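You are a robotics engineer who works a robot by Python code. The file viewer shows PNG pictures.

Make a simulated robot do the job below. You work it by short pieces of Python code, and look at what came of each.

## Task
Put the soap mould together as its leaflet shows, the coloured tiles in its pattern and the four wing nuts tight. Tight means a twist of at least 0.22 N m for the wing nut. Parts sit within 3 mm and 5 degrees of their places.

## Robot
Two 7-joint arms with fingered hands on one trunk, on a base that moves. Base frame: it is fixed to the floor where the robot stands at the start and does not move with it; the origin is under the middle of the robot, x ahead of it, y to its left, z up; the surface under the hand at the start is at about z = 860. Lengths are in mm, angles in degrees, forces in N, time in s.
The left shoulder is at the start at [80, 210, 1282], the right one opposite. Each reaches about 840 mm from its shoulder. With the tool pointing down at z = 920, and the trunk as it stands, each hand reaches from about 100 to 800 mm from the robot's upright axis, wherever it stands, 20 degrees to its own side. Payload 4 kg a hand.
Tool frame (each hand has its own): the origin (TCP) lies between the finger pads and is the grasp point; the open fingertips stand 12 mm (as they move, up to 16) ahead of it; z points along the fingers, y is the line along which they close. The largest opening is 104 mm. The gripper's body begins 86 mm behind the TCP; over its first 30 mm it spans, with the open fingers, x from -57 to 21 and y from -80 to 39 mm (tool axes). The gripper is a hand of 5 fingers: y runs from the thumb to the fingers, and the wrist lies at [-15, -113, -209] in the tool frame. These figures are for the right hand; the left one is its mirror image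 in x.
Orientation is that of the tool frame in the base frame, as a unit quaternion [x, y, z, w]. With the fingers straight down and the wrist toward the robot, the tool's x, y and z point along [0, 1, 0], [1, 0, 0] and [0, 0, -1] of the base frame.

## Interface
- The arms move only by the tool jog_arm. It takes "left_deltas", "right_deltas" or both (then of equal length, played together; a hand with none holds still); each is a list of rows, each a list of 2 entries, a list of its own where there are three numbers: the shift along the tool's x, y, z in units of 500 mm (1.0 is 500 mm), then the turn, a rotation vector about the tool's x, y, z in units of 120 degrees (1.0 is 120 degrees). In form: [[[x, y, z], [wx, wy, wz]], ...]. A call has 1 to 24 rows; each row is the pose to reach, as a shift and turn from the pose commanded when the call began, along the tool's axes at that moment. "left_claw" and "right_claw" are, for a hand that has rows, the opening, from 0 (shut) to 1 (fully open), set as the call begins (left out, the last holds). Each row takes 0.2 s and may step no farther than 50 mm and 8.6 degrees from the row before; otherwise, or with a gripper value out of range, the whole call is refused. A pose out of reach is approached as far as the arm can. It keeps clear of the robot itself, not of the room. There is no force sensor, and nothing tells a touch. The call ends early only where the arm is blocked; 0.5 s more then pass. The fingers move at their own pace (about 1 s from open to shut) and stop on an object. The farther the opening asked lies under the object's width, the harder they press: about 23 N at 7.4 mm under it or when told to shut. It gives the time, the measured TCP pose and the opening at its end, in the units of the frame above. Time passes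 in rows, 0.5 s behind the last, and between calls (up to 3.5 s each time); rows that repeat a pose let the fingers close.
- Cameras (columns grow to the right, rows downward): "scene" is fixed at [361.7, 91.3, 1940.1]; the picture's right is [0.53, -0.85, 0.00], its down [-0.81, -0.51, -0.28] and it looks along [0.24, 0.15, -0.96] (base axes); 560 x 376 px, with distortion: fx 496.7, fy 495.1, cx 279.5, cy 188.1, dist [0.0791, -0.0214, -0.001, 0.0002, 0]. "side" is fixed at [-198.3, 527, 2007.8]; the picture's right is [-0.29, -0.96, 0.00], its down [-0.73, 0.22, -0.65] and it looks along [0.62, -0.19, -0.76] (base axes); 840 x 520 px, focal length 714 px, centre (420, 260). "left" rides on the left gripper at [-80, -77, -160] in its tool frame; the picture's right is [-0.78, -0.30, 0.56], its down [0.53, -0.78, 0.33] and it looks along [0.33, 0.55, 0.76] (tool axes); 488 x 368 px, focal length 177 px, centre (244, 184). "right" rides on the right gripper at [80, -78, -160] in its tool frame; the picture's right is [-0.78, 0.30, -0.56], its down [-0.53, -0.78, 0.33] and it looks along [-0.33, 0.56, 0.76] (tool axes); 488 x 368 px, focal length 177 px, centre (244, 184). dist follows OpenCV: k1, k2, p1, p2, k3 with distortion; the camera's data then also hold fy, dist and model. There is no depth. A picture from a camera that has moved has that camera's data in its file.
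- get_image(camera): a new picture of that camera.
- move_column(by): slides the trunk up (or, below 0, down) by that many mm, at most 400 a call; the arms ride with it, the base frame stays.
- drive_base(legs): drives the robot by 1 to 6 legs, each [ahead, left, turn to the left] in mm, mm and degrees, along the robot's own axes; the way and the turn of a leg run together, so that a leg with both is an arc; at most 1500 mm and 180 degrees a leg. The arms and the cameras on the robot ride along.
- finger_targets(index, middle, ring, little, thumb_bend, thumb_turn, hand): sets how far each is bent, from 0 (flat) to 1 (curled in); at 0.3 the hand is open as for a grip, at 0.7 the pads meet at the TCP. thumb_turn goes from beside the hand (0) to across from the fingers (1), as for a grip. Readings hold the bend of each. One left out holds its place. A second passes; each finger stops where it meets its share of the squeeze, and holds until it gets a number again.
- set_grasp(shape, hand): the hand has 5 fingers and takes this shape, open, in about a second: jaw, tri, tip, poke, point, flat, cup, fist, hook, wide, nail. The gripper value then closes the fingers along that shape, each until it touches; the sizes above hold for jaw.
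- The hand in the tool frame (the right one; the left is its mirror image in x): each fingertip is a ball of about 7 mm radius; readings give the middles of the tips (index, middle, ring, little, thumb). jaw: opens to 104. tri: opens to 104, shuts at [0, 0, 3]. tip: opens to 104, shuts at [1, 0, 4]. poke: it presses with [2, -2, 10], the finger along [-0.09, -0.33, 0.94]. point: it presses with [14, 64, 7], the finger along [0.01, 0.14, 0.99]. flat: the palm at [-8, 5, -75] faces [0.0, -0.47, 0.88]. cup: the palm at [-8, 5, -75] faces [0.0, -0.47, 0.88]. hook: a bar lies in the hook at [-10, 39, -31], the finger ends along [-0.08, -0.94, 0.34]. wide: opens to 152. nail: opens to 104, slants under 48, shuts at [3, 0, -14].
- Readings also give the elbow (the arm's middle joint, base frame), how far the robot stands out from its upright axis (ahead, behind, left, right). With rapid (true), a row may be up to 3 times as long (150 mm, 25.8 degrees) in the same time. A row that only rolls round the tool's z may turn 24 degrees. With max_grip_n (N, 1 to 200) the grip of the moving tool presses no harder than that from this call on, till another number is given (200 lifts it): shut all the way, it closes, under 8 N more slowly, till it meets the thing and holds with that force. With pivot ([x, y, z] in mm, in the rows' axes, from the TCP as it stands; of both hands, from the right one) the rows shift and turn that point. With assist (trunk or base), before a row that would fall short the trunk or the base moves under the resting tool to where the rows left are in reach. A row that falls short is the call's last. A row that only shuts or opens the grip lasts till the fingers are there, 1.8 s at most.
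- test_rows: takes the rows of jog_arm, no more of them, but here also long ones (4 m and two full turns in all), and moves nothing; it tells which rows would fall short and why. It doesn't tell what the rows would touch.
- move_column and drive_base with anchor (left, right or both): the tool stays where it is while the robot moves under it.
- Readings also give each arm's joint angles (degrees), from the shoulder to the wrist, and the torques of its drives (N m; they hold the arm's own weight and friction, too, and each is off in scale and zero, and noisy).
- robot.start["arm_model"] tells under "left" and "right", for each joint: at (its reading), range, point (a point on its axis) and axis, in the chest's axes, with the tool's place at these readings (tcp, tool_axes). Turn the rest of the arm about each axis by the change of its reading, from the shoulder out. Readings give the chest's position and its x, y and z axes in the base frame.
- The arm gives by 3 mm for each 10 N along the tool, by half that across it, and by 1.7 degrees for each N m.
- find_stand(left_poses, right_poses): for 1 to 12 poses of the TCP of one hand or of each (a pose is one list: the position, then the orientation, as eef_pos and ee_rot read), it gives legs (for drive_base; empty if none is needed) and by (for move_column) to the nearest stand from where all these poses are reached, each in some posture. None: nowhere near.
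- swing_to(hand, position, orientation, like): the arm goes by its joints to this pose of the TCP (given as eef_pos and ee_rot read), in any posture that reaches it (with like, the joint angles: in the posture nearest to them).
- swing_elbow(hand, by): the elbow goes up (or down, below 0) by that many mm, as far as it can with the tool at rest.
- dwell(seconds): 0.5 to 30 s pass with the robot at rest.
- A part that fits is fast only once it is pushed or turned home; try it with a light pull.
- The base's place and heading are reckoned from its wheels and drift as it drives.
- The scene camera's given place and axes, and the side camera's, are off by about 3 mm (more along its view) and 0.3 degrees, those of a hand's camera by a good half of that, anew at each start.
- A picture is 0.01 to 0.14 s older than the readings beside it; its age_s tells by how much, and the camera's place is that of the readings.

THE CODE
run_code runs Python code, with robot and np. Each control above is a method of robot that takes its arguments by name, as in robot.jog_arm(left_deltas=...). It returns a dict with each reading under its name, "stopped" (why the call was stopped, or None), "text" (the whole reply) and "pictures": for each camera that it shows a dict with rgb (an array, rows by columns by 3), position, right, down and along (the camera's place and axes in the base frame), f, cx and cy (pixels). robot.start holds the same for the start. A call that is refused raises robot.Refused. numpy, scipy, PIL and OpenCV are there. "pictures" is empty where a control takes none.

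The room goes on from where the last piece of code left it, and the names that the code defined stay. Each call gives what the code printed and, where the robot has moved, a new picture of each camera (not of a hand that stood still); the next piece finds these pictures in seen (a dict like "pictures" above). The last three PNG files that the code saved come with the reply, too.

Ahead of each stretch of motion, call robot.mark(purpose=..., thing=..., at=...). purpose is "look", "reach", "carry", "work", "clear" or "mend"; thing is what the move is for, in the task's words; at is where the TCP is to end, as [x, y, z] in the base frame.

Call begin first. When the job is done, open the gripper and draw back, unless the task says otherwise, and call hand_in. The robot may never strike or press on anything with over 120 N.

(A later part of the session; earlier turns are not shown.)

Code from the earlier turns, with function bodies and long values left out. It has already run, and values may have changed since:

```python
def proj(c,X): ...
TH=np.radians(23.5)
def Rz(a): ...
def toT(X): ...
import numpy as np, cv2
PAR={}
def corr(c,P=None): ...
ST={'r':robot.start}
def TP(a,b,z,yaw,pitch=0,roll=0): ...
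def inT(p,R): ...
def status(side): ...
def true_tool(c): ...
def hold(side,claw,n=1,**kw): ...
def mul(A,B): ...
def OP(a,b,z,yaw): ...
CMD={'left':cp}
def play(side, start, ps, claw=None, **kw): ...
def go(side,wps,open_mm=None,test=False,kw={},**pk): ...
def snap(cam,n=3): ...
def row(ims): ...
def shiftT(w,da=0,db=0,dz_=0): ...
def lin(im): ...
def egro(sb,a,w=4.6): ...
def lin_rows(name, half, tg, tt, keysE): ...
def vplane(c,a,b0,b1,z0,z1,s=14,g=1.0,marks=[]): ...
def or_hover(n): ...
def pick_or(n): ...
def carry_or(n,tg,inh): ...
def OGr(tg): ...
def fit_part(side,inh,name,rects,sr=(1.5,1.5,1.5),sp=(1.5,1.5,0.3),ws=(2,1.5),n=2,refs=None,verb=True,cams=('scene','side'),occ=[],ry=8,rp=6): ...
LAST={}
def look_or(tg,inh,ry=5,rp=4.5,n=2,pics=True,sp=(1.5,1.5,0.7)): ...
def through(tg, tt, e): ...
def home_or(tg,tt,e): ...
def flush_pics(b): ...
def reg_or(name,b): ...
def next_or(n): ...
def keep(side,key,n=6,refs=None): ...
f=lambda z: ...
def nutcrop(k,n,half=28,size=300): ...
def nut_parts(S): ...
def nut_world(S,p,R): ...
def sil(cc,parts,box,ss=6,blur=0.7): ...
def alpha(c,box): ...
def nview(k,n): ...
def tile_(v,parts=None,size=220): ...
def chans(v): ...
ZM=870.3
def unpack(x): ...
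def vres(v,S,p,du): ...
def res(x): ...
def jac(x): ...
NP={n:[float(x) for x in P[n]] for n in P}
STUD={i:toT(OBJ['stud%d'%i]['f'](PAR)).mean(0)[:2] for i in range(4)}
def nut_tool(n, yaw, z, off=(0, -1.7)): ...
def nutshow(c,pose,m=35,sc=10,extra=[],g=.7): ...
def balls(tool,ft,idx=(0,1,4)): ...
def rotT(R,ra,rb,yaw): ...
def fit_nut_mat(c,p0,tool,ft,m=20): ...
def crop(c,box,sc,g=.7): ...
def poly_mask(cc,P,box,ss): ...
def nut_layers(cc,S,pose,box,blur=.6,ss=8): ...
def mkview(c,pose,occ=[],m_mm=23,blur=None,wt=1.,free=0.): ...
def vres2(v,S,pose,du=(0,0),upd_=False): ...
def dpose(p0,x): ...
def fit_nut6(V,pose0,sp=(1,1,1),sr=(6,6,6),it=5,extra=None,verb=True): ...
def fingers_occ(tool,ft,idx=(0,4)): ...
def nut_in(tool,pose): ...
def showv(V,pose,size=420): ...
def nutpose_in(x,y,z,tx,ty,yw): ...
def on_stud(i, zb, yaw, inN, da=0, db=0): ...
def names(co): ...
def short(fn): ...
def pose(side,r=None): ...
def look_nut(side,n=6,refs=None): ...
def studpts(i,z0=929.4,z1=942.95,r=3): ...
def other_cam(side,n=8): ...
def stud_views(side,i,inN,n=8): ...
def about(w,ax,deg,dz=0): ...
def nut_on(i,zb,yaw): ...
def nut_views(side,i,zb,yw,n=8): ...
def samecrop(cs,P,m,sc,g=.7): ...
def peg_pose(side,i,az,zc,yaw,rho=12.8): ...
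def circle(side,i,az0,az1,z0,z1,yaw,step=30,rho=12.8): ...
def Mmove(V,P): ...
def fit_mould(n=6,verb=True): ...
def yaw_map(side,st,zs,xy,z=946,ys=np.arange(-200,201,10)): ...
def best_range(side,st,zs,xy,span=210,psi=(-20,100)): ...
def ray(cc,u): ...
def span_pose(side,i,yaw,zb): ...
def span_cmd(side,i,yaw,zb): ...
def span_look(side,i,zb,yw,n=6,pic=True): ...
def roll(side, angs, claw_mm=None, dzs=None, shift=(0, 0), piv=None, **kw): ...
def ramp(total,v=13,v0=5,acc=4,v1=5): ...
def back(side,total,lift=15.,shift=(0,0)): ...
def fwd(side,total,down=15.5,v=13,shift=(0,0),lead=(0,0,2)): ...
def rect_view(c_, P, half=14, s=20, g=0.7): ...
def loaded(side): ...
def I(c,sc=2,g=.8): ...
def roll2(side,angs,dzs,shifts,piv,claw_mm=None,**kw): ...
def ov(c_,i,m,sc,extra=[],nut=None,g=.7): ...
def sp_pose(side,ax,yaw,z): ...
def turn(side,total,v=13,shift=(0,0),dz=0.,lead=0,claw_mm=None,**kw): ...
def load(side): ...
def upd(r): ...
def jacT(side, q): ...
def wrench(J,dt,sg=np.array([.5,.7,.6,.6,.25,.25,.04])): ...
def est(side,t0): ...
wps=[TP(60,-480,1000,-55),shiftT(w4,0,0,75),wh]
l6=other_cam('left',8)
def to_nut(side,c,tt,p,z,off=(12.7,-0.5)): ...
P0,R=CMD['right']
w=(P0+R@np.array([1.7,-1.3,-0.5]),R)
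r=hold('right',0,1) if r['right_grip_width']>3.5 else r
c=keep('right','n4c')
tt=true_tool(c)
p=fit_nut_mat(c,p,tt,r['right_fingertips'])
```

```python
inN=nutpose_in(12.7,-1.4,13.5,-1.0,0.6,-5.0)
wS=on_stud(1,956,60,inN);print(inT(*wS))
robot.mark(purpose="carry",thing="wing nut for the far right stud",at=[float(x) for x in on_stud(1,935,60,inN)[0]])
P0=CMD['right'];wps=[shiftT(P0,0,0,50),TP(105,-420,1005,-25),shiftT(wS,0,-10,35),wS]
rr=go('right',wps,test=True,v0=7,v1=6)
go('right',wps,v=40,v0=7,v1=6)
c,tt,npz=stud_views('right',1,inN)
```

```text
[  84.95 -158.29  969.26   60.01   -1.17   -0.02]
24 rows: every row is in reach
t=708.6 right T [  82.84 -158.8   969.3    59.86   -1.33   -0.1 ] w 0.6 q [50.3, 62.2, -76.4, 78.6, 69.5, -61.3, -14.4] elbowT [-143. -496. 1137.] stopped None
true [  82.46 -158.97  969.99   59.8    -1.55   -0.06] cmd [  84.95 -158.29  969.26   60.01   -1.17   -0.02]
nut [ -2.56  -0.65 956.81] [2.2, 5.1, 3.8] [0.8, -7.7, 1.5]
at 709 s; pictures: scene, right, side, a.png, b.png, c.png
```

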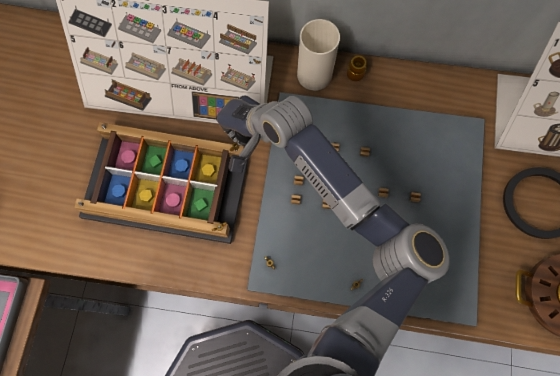

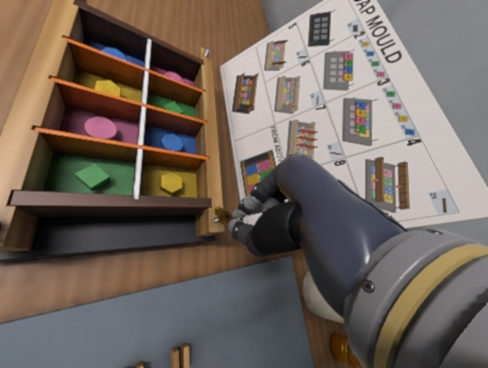

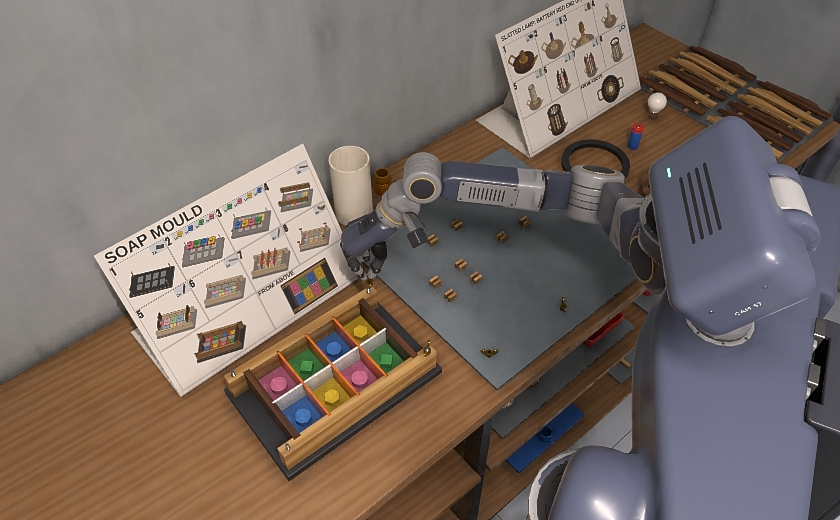

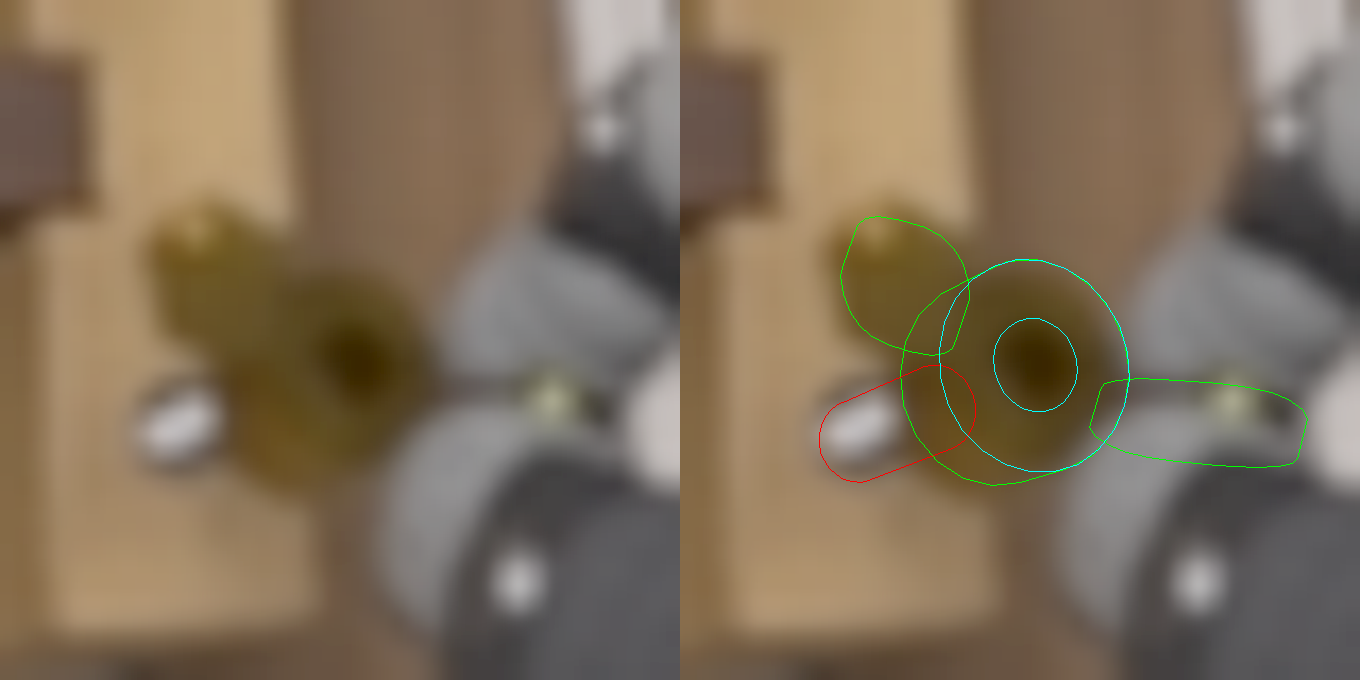

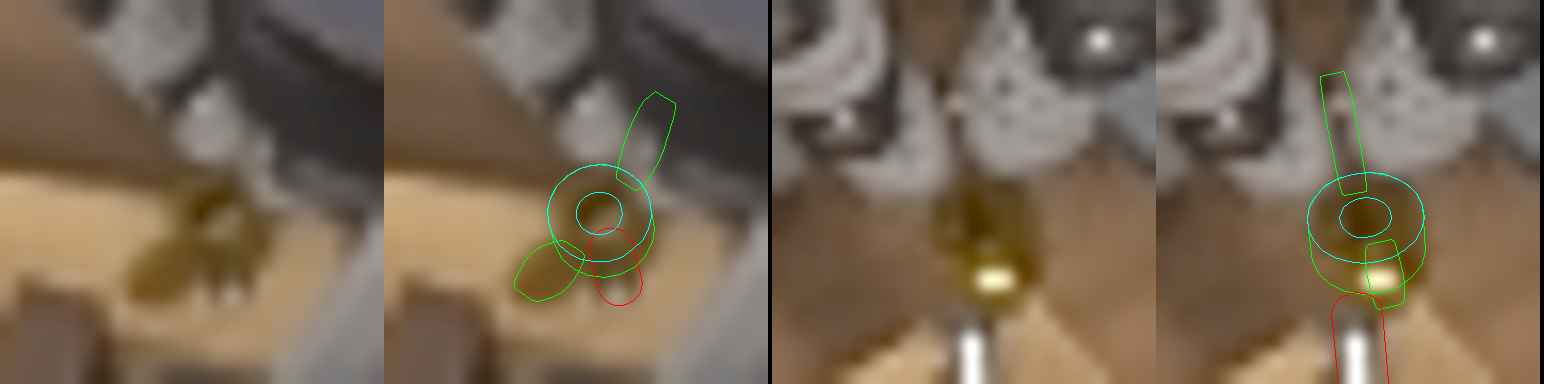

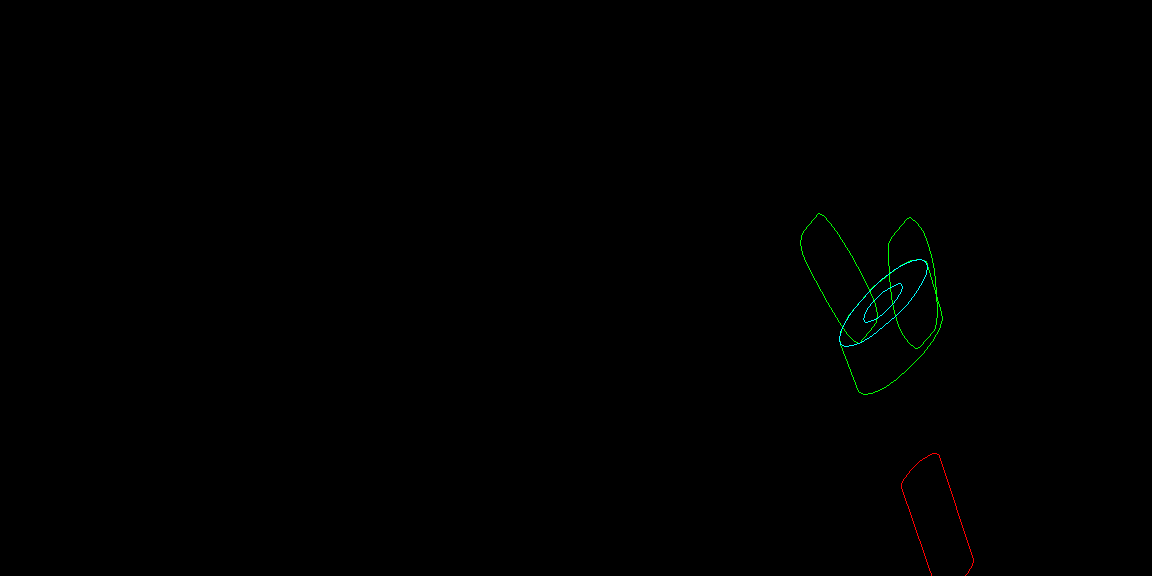

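```python
def refine(side,i,tt,npz,sp=(1,1,1)):
    occ=fingers_occ(tt,ST['r'][side+'_fingertips'])+[studpts(i,r=3.4)]
    V=[mkview(LAST['c'],npz,occ)]+[mkview(k,npz,occ,free=0.3) for k in LAST['F']]
    P_=fit_nut6(V,npz,sp=sp);print('nut-stud',(toT(P_[0])-[*STUD[i],0]).round(2),'in hand',nut_in(tt,P_),'tilt T',np.degrees((Rz(-TH)@P_[1][:,2])[:2]).round(1));return P_,V
P_,V=refine('right',1,tt,npz)
row([nutshow(k,P_,m=m,sc=s_,extra=[studpts(1)]) for k,m,s_ in ((LAST['c'],20,9),(LAST['F'][0],10,14),(LAST['F'][1],12,12))]).save('a.png')
```

```text
dx [ 0.77  0.61 -1.    5.79 -1.93  1.55 -0.11  0.06 -0.08  0.15] sd [0.58 0.48 1.21 2.19 1.33 1.76] rms 0.51
nut-stud [ -3.51  -0.88 955.82] in hand [13.39 -2.06 14.52  0.34 -5.35 -6.46] tilt T [4.5 4.5]
at 709 s; pictures: a.png
```

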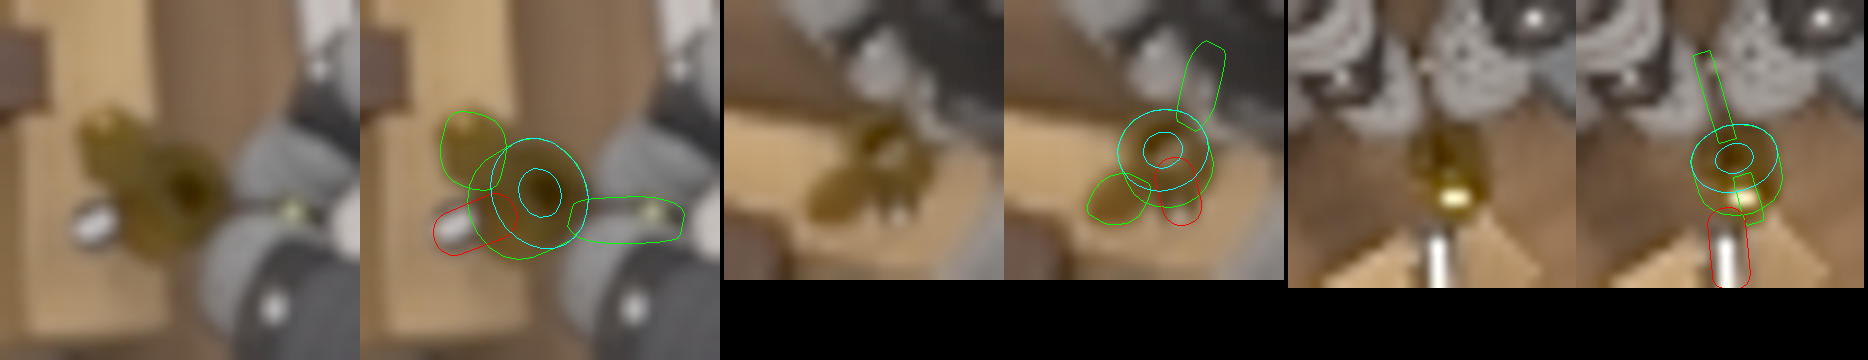

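```python
inN=nutpose_in(13.3,-2.0,14.3,0.,-5.0,-6.4)
def aim_nut(side,i,tt,inN,zb,yaw,da=0,db=0):
    w=on_stud(i,zb,yaw,inN,da,db);C=CMD[side];return (w[0]+(C[0]-tt[0]),C[1]@tt[1].T@w[1])
w=aim_nut('right',1,tt,inN,946.3,60,da=-0.3,db=0.4);print(inT(*w))
go('right',[w],v=5,v0=4,v1=2.5,w=2)
def stud_views(side,i,inN,n=8):
    c,tt=look_nut(side,n);npz=mul(tt,inN);print('nut',(toT(npz[0])-[*STUD[i],0]).round(2),ST['r'][side+'_fingertips'][0],ST['r'][side+'_fingertips'][4])
    F=[snap('scene',n),snap('side',n)];LAST.update(c=c,F=F)
    nutshow(c,npz,m=20,sc=17,extra=[studpts(i)]).save('a.png');row([nutshow(k,npz,m=12,sc=16,extra=[studpts(i)]) for k in F]).save('b.png');return c,tt,npz
c,tt,npz=stud_views('right',1,inN);P_,V=refine('right',1,tt,npz)
```

```text
[  87.06 -158.07  959.99   60.22    2.86    4.38]
t=710.0 right T [  85.99 -158.32  959.8    60.31    2.87    4.45] w 0.6 q [53.9, 57.5, -76.7, 80.7, 68.0, -55.2, -18.8] elbowT [-164. -506. 1117.] stopped None
true [  86.3  -157.77  961.54   60.44    2.75    4.44] cmd [  87.06 -158.07  959.99   60.22    2.86    4.38]
nut [  1.45   1.32 947.07] [2.2, 5.1, 3.8] [0.8, -7.7, 1.5]
dx [-0.35  0.13 -0.37  0.57  1.05 -0.47 -0.06  0.08  0.09  0.16] sd [0.58 0.55 1.09 1.97 1.19 1.59] rms 0.5
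nut-stud [  1.72   1.07 946.7 ] in hand [12.94 -2.12 14.66 -1.11 -5.45 -6.01] tilt T [-1.   0.8]
at 710 s; pictures: scene, right, side, a.png, b.png
```

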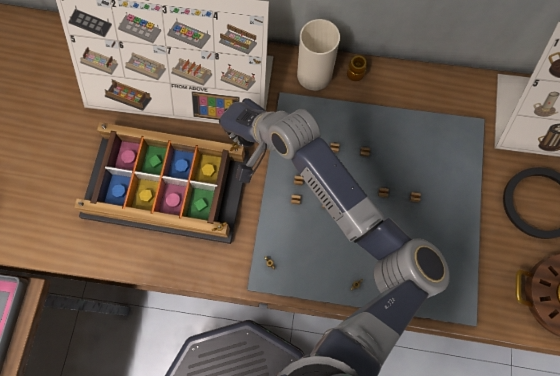

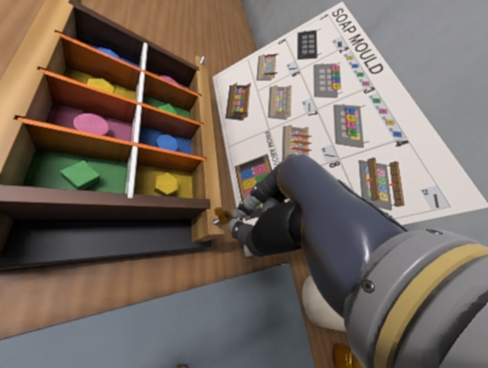

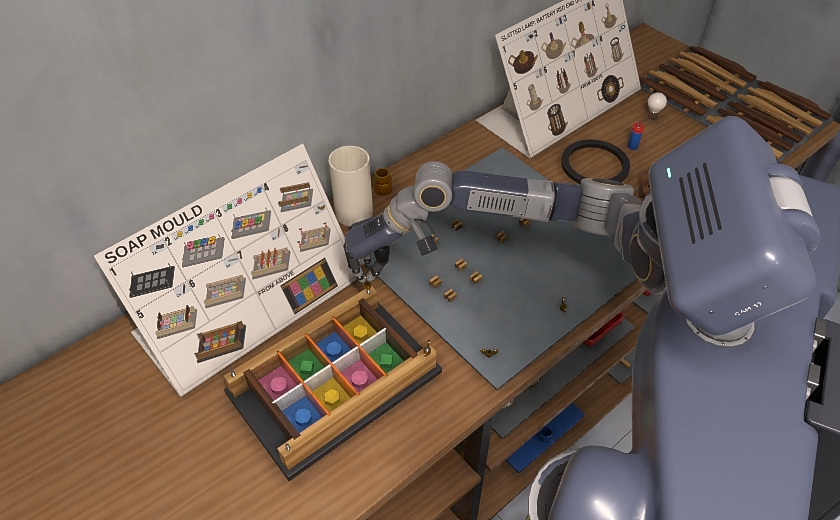

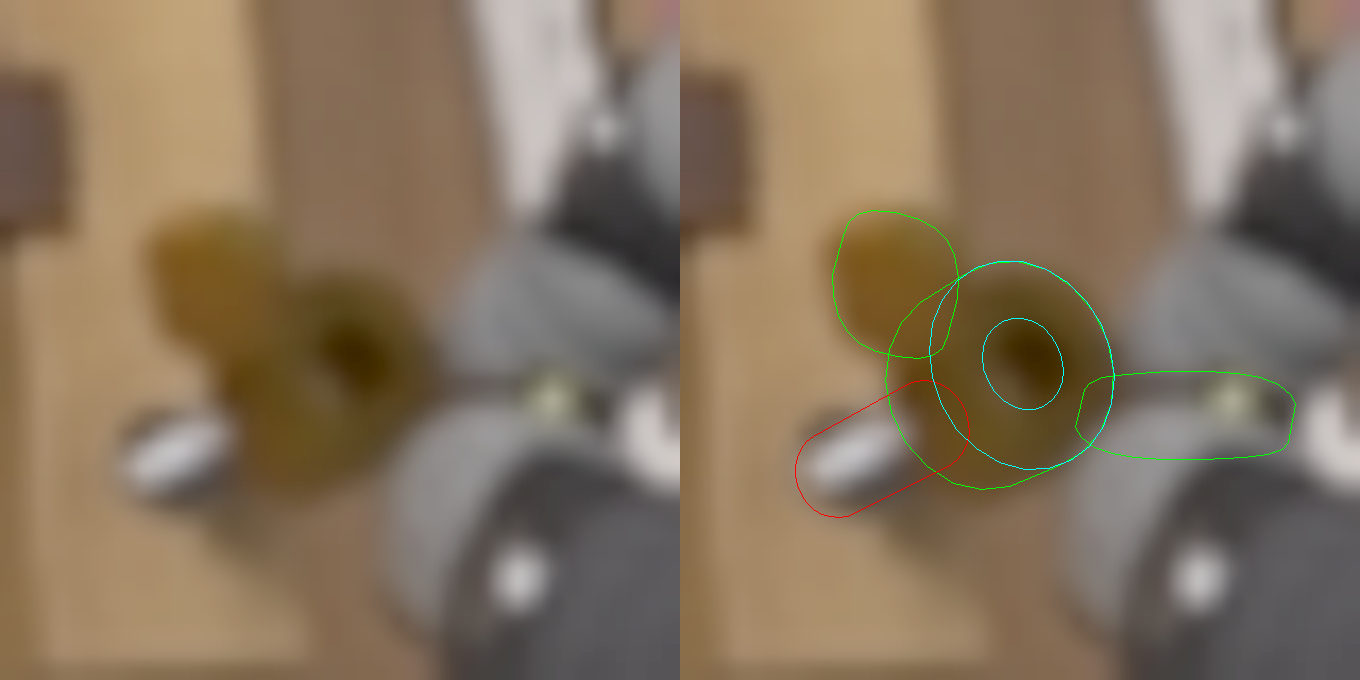

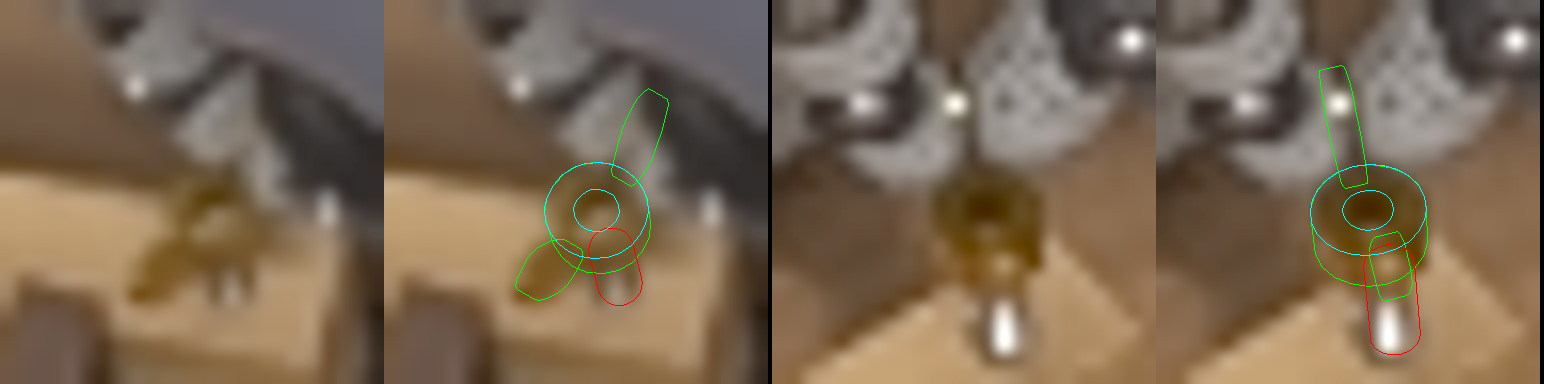

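```python
inN=nutpose_in(13.1,-2.1,14.5,-0.6,-5.3,-6.2)
RD0=inT(*pose('right'));N0=np.array([1.5,0.6,946.8])
def rel(side):
    q=inT(*pose(side));x=N0+q[:3]-RD0[:3];print('   nut by reading',x.round(2),'off',(q-inT(*CMD[side])).round(2),'tips',ST['r'][side+'_fingertips'][0],ST['r'][side+'_fingertips'][4]);return x
C=CMD['right'];r=play('right',C,[shiftT(C,-1.5,-0.6,-1.0),shiftT(C,-1.5,-0.6,-2.4)]);x=rel('right')
c,tt,npz=stud_views('right',1,inN);P_,V=refine('right',1,tt,npz)
```

```text
nut by reading [  2.01   1.03 944.  ] off [ 0.95  0.79 -0.59  0.09 -0.04  0.23] tips [2.2, 5.1, 3.8] [0.8, -7.7, 1.5]
true [  85.01 -157.75  958.9    60.37    2.66    4.44] cmd [  85.56 -158.67  957.59   60.22    2.86    4.38]
nut [  0.28   1.18 944.25] [2.2, 5.1, 3.8] [0.8, -7.7, 1.5]
dx [-0.3   0.12  0.2  -0.54  2.47 -1.64 -0.05  0.04 -0.1  -0.08] sd [0.62 0.57 1.12 2.2  1.41 1.7 ] rms 0.51
nut-stud [  0.51   0.95 944.45] in hand [12.79 -2.17 14.29 -3.02 -4.53 -4.78] tilt T [-3.  1.]
at 711 s; pictures: scene, side, a.png, b.png
```

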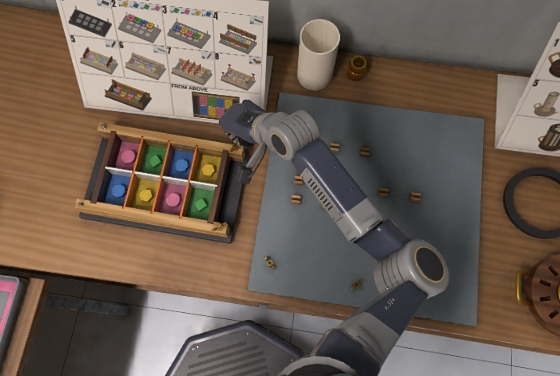

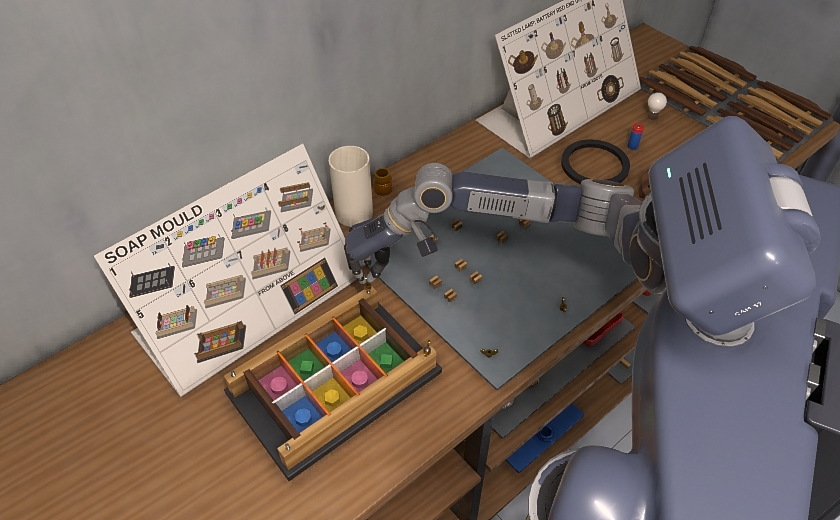

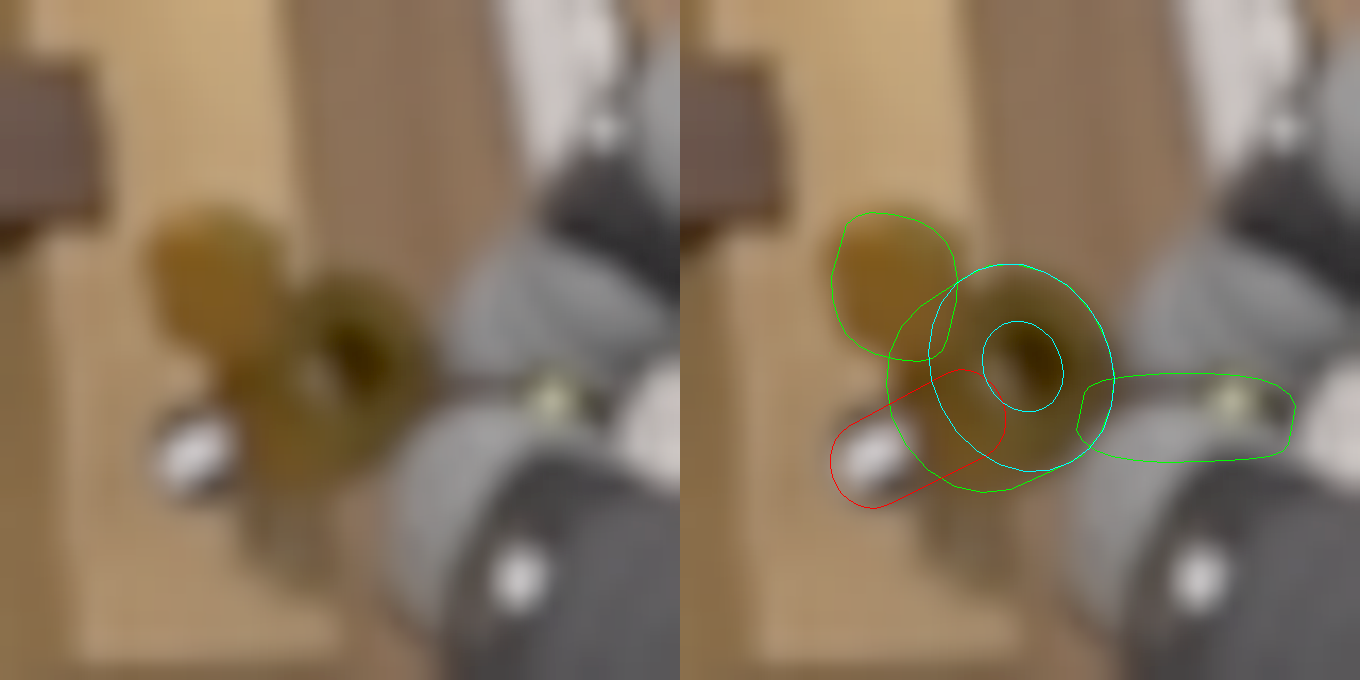

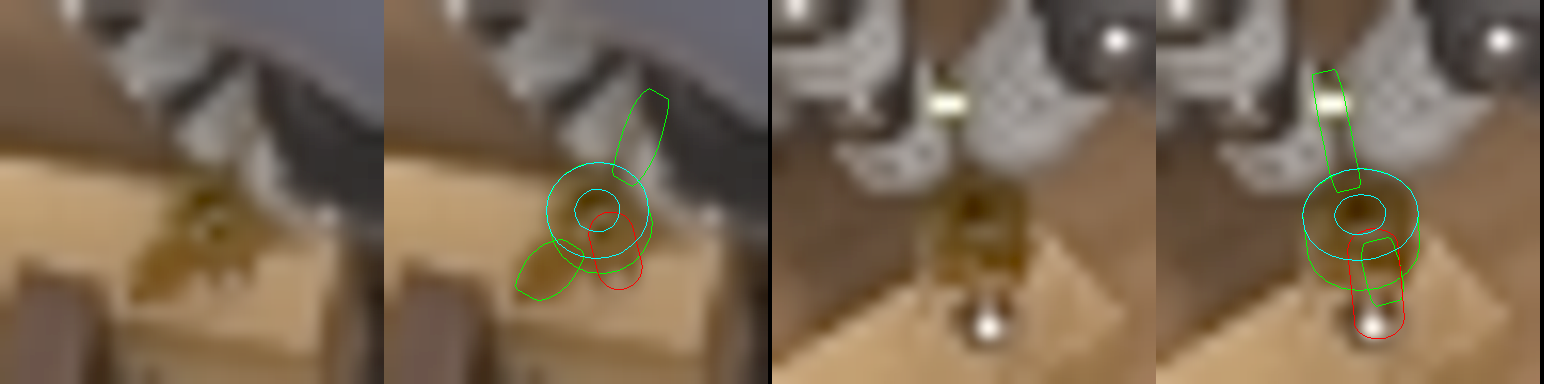

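```python
C=CMD['right'];r=play('right',C,[shiftT(C,-0.2,-0.5,-1.2),shiftT(C,-0.2,-0.5,-2.8),shiftT(C,-0.2,-0.5,-4.5)]);x=rel('right')
c,tt,npz=stud_views('right',1,inN);P_,V=refine('right',1,tt,npz)
```

```text
nut by reading [  0.9   -0.78 941.  ] off [ 0.04 -0.52  0.91  0.09 -0.04  0.23] tips [2.2, 5.1, 3.8] [0.8, -7.7, 1.5]
true [  84.76 -158.75  954.82   60.41    2.68    4.46] cmd [  85.36 -159.17  953.09   60.22    2.86    4.38]
nut [  0.04   0.19 940.16] [2.2, 5.1, 3.8] [0.8, -7.7, 1.5]
dx [-0.75 -0.2  -0.17 -0.32  2.74 -0.56  0.31 -0.12 -0.2   0.11] sd [0.71 0.62 1.22 2.38 1.91 1.82] rms 0.49
nut-stud [  0.81   0.08 940.  ] in hand [12.38 -1.83 14.69 -3.3  -4.7  -5.89] tilt T [-3.2  1.2]
at 712 s; pictures: scene, right, side, a.png, b.png
```

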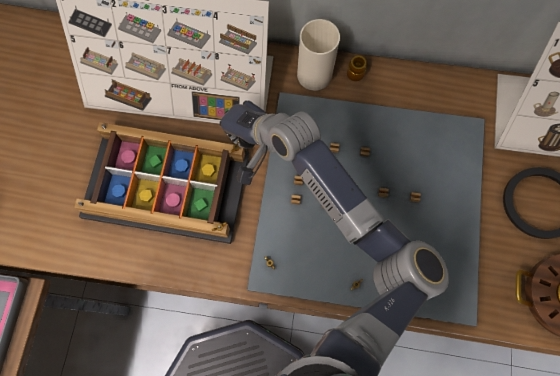

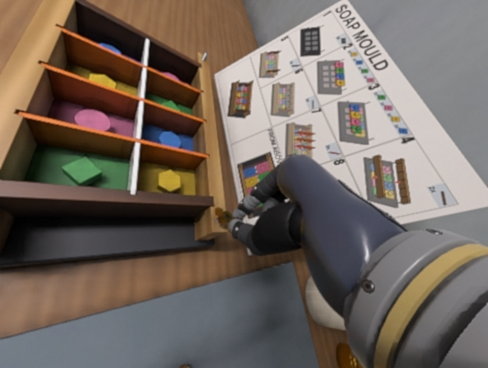

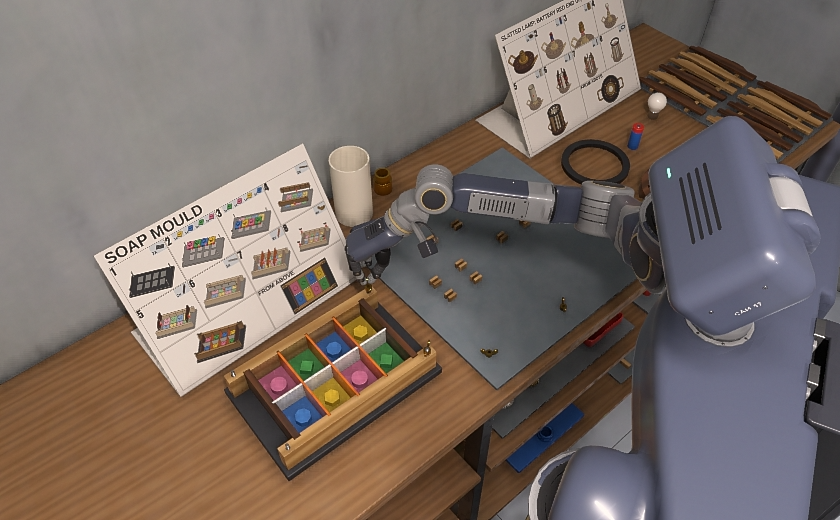

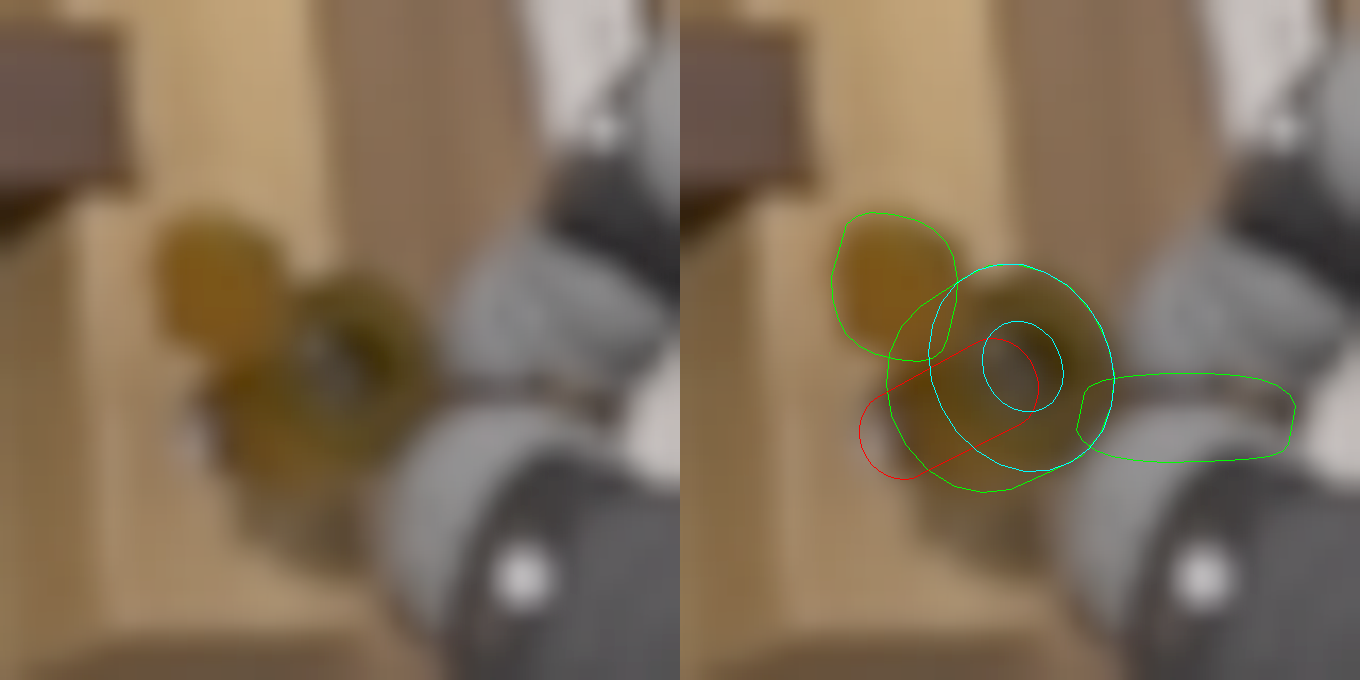

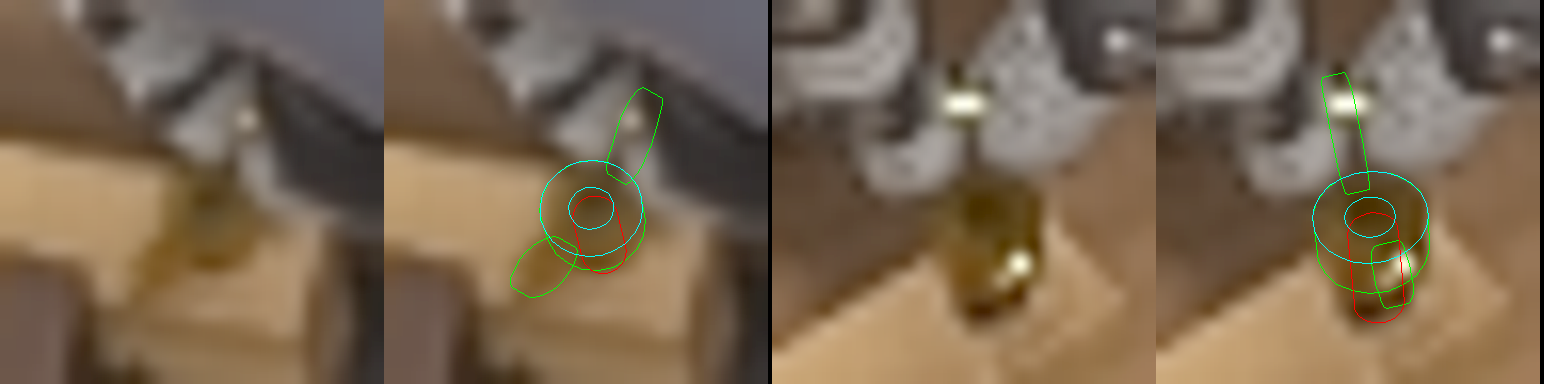

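```python
cprev=c
C=CMD['right'];r=play('right',C,[shiftT(C,0,0,-1.3),shiftT(C,0,0,-2.7),shiftT(C,0,0,-4.0)]);x=rel('right');print(r['right_joint torques'])
c,tt,npz=stud_views('right',1,inN);P_,V=refine('right',1,tt,npz)
u=proj(corr(c,PAR),npz[0]+[0,0,7])[0].astype(int);row([crop(k,(u[0]-20,u[1]-20,u[0]+20,u[1]+20),16) for k in(cprev,c)]).save('c.png')
```

```text
nut by reading [  0.48  -0.48 936.3 ] off [-0.38 -0.23  0.21  0.09  0.01  0.08] tips [2.2, 5.1, 3.8] [0.8, -7.7, 1.5]
[-0.37, 8.59, 3.05, 3.38, 0.34, 0.86, -0.06]
true [  84.65 -158.54  950.73   60.37    2.67    4.46] cmd [  85.36 -159.17  949.09   60.22    2.86    4.38]
nut [ -0.07   0.4  936.07] [2.2, 5.1, 3.8] [0.8, -7.7, 1.5]
dx [-2.    0.42  0.11  5.25  7.11  0.61 -0.02  0.23 -0.56 -0.03] sd [0.63 0.6  1.13 2.66 1.83 1.88] rms 0.54
nut-stud [  1.59  -0.79 936.21] in hand [11.06 -2.29 14.35 -8.37 -9.75 -7.8 ] tilt T [-5.  8.]
at 713 s; pictures: scene, right, side, a.png, b.png, c.png
```

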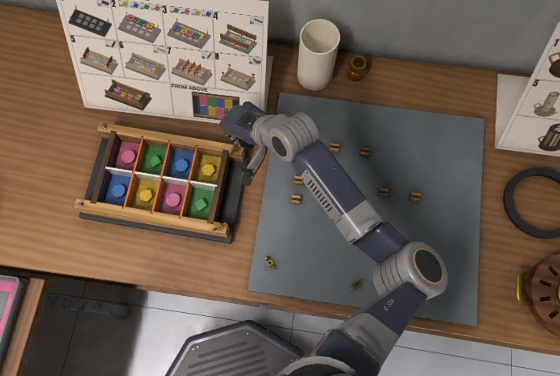

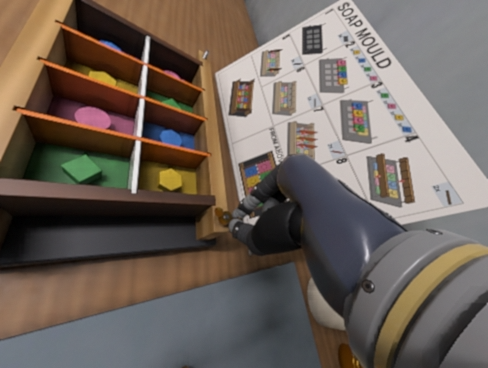

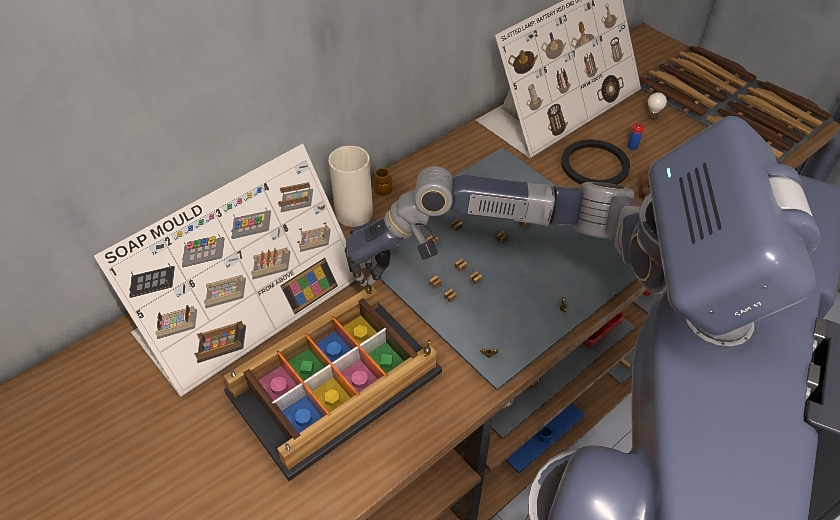

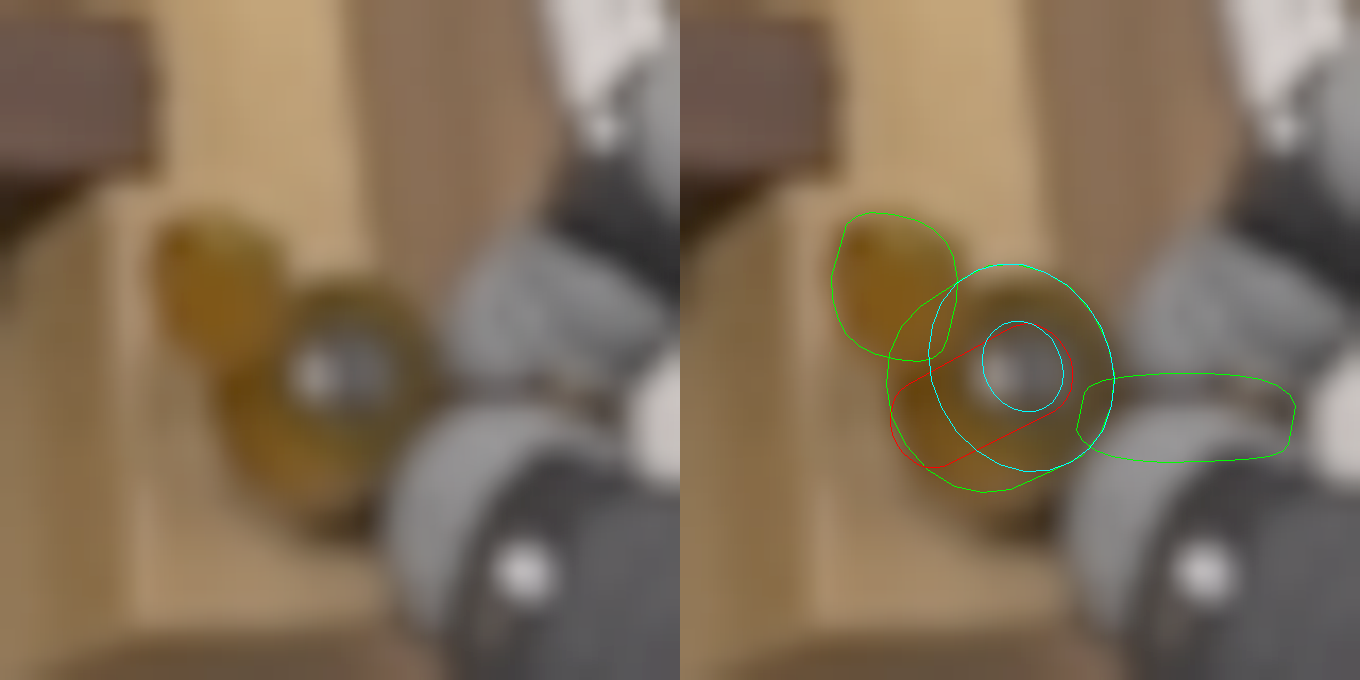

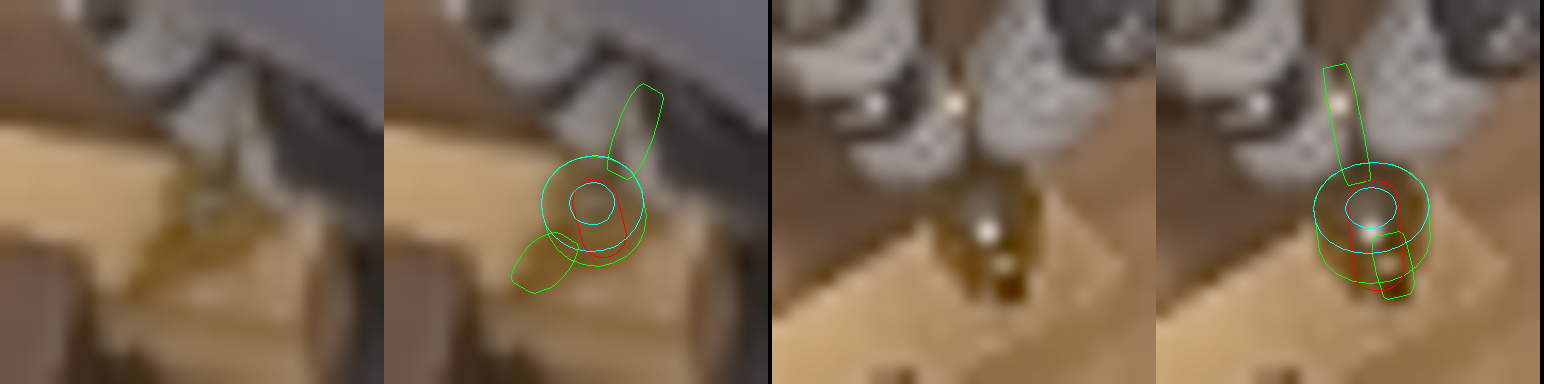

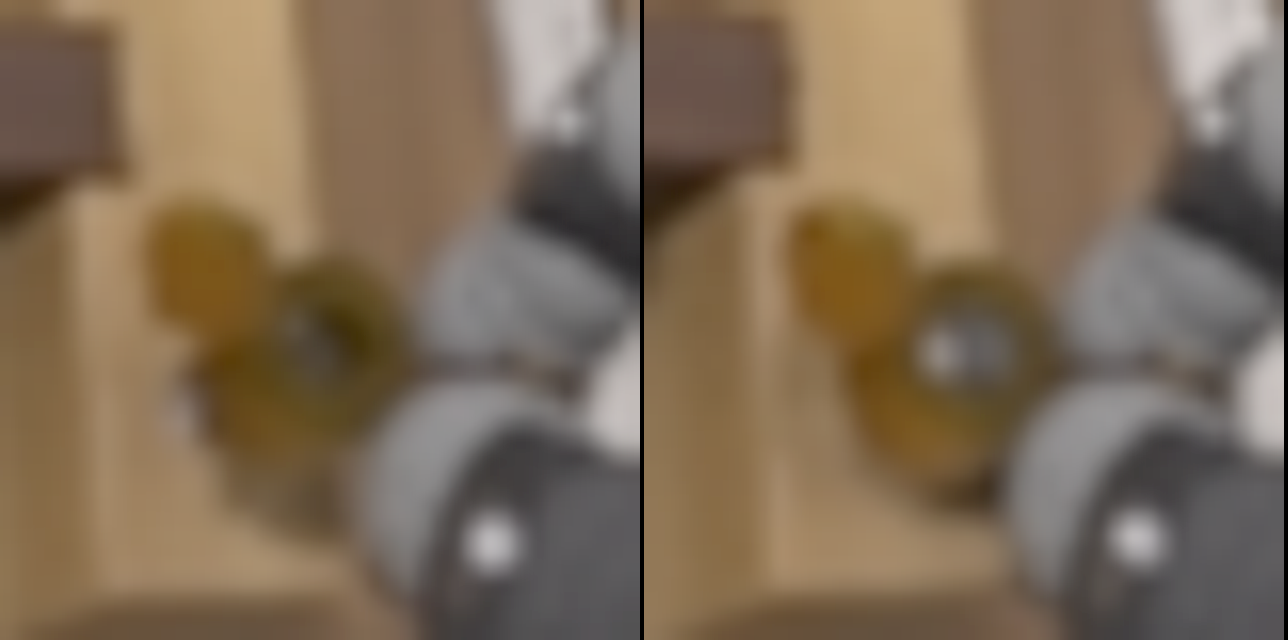

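```python
cprev=c;sA=LAST['F'][1]
C=CMD['right'];r=play('right',C,[shiftT(C,0,0,-1.2),shiftT(C,0,0,-2.5)]);x=rel('right');print(r['right_joint torques'])
c,tt,npz=stud_views('right',1,inN)
row([crop(k,(u[0]-20,u[1]-20,u[0]+20,u[1]+20),16) for k in(cprev,c)]).save('c.png')
```

```text
nut by reading [  1.29   1.13 935.3 ] off [0.43 1.38 1.71 0.09 0.01 0.08] tips [2.2, 5.1, 3.8] [0.8, -7.7, 1.5]
[-0.5, 8.17, 2.61, 2.88, 0.35, 0.49, -0.08]
true [  84.97 -158.75  949.29   60.42    2.81    4.5 ] cmd [  85.36 -159.17  946.59   60.22    2.86    4.38]
nut [  0.27   0.19 934.61] [2.2, 5.1, 3.8] [0.8, -7.7, 1.5]
at 713 s; pictures: scene, side, a.png, b.png, c.png
```

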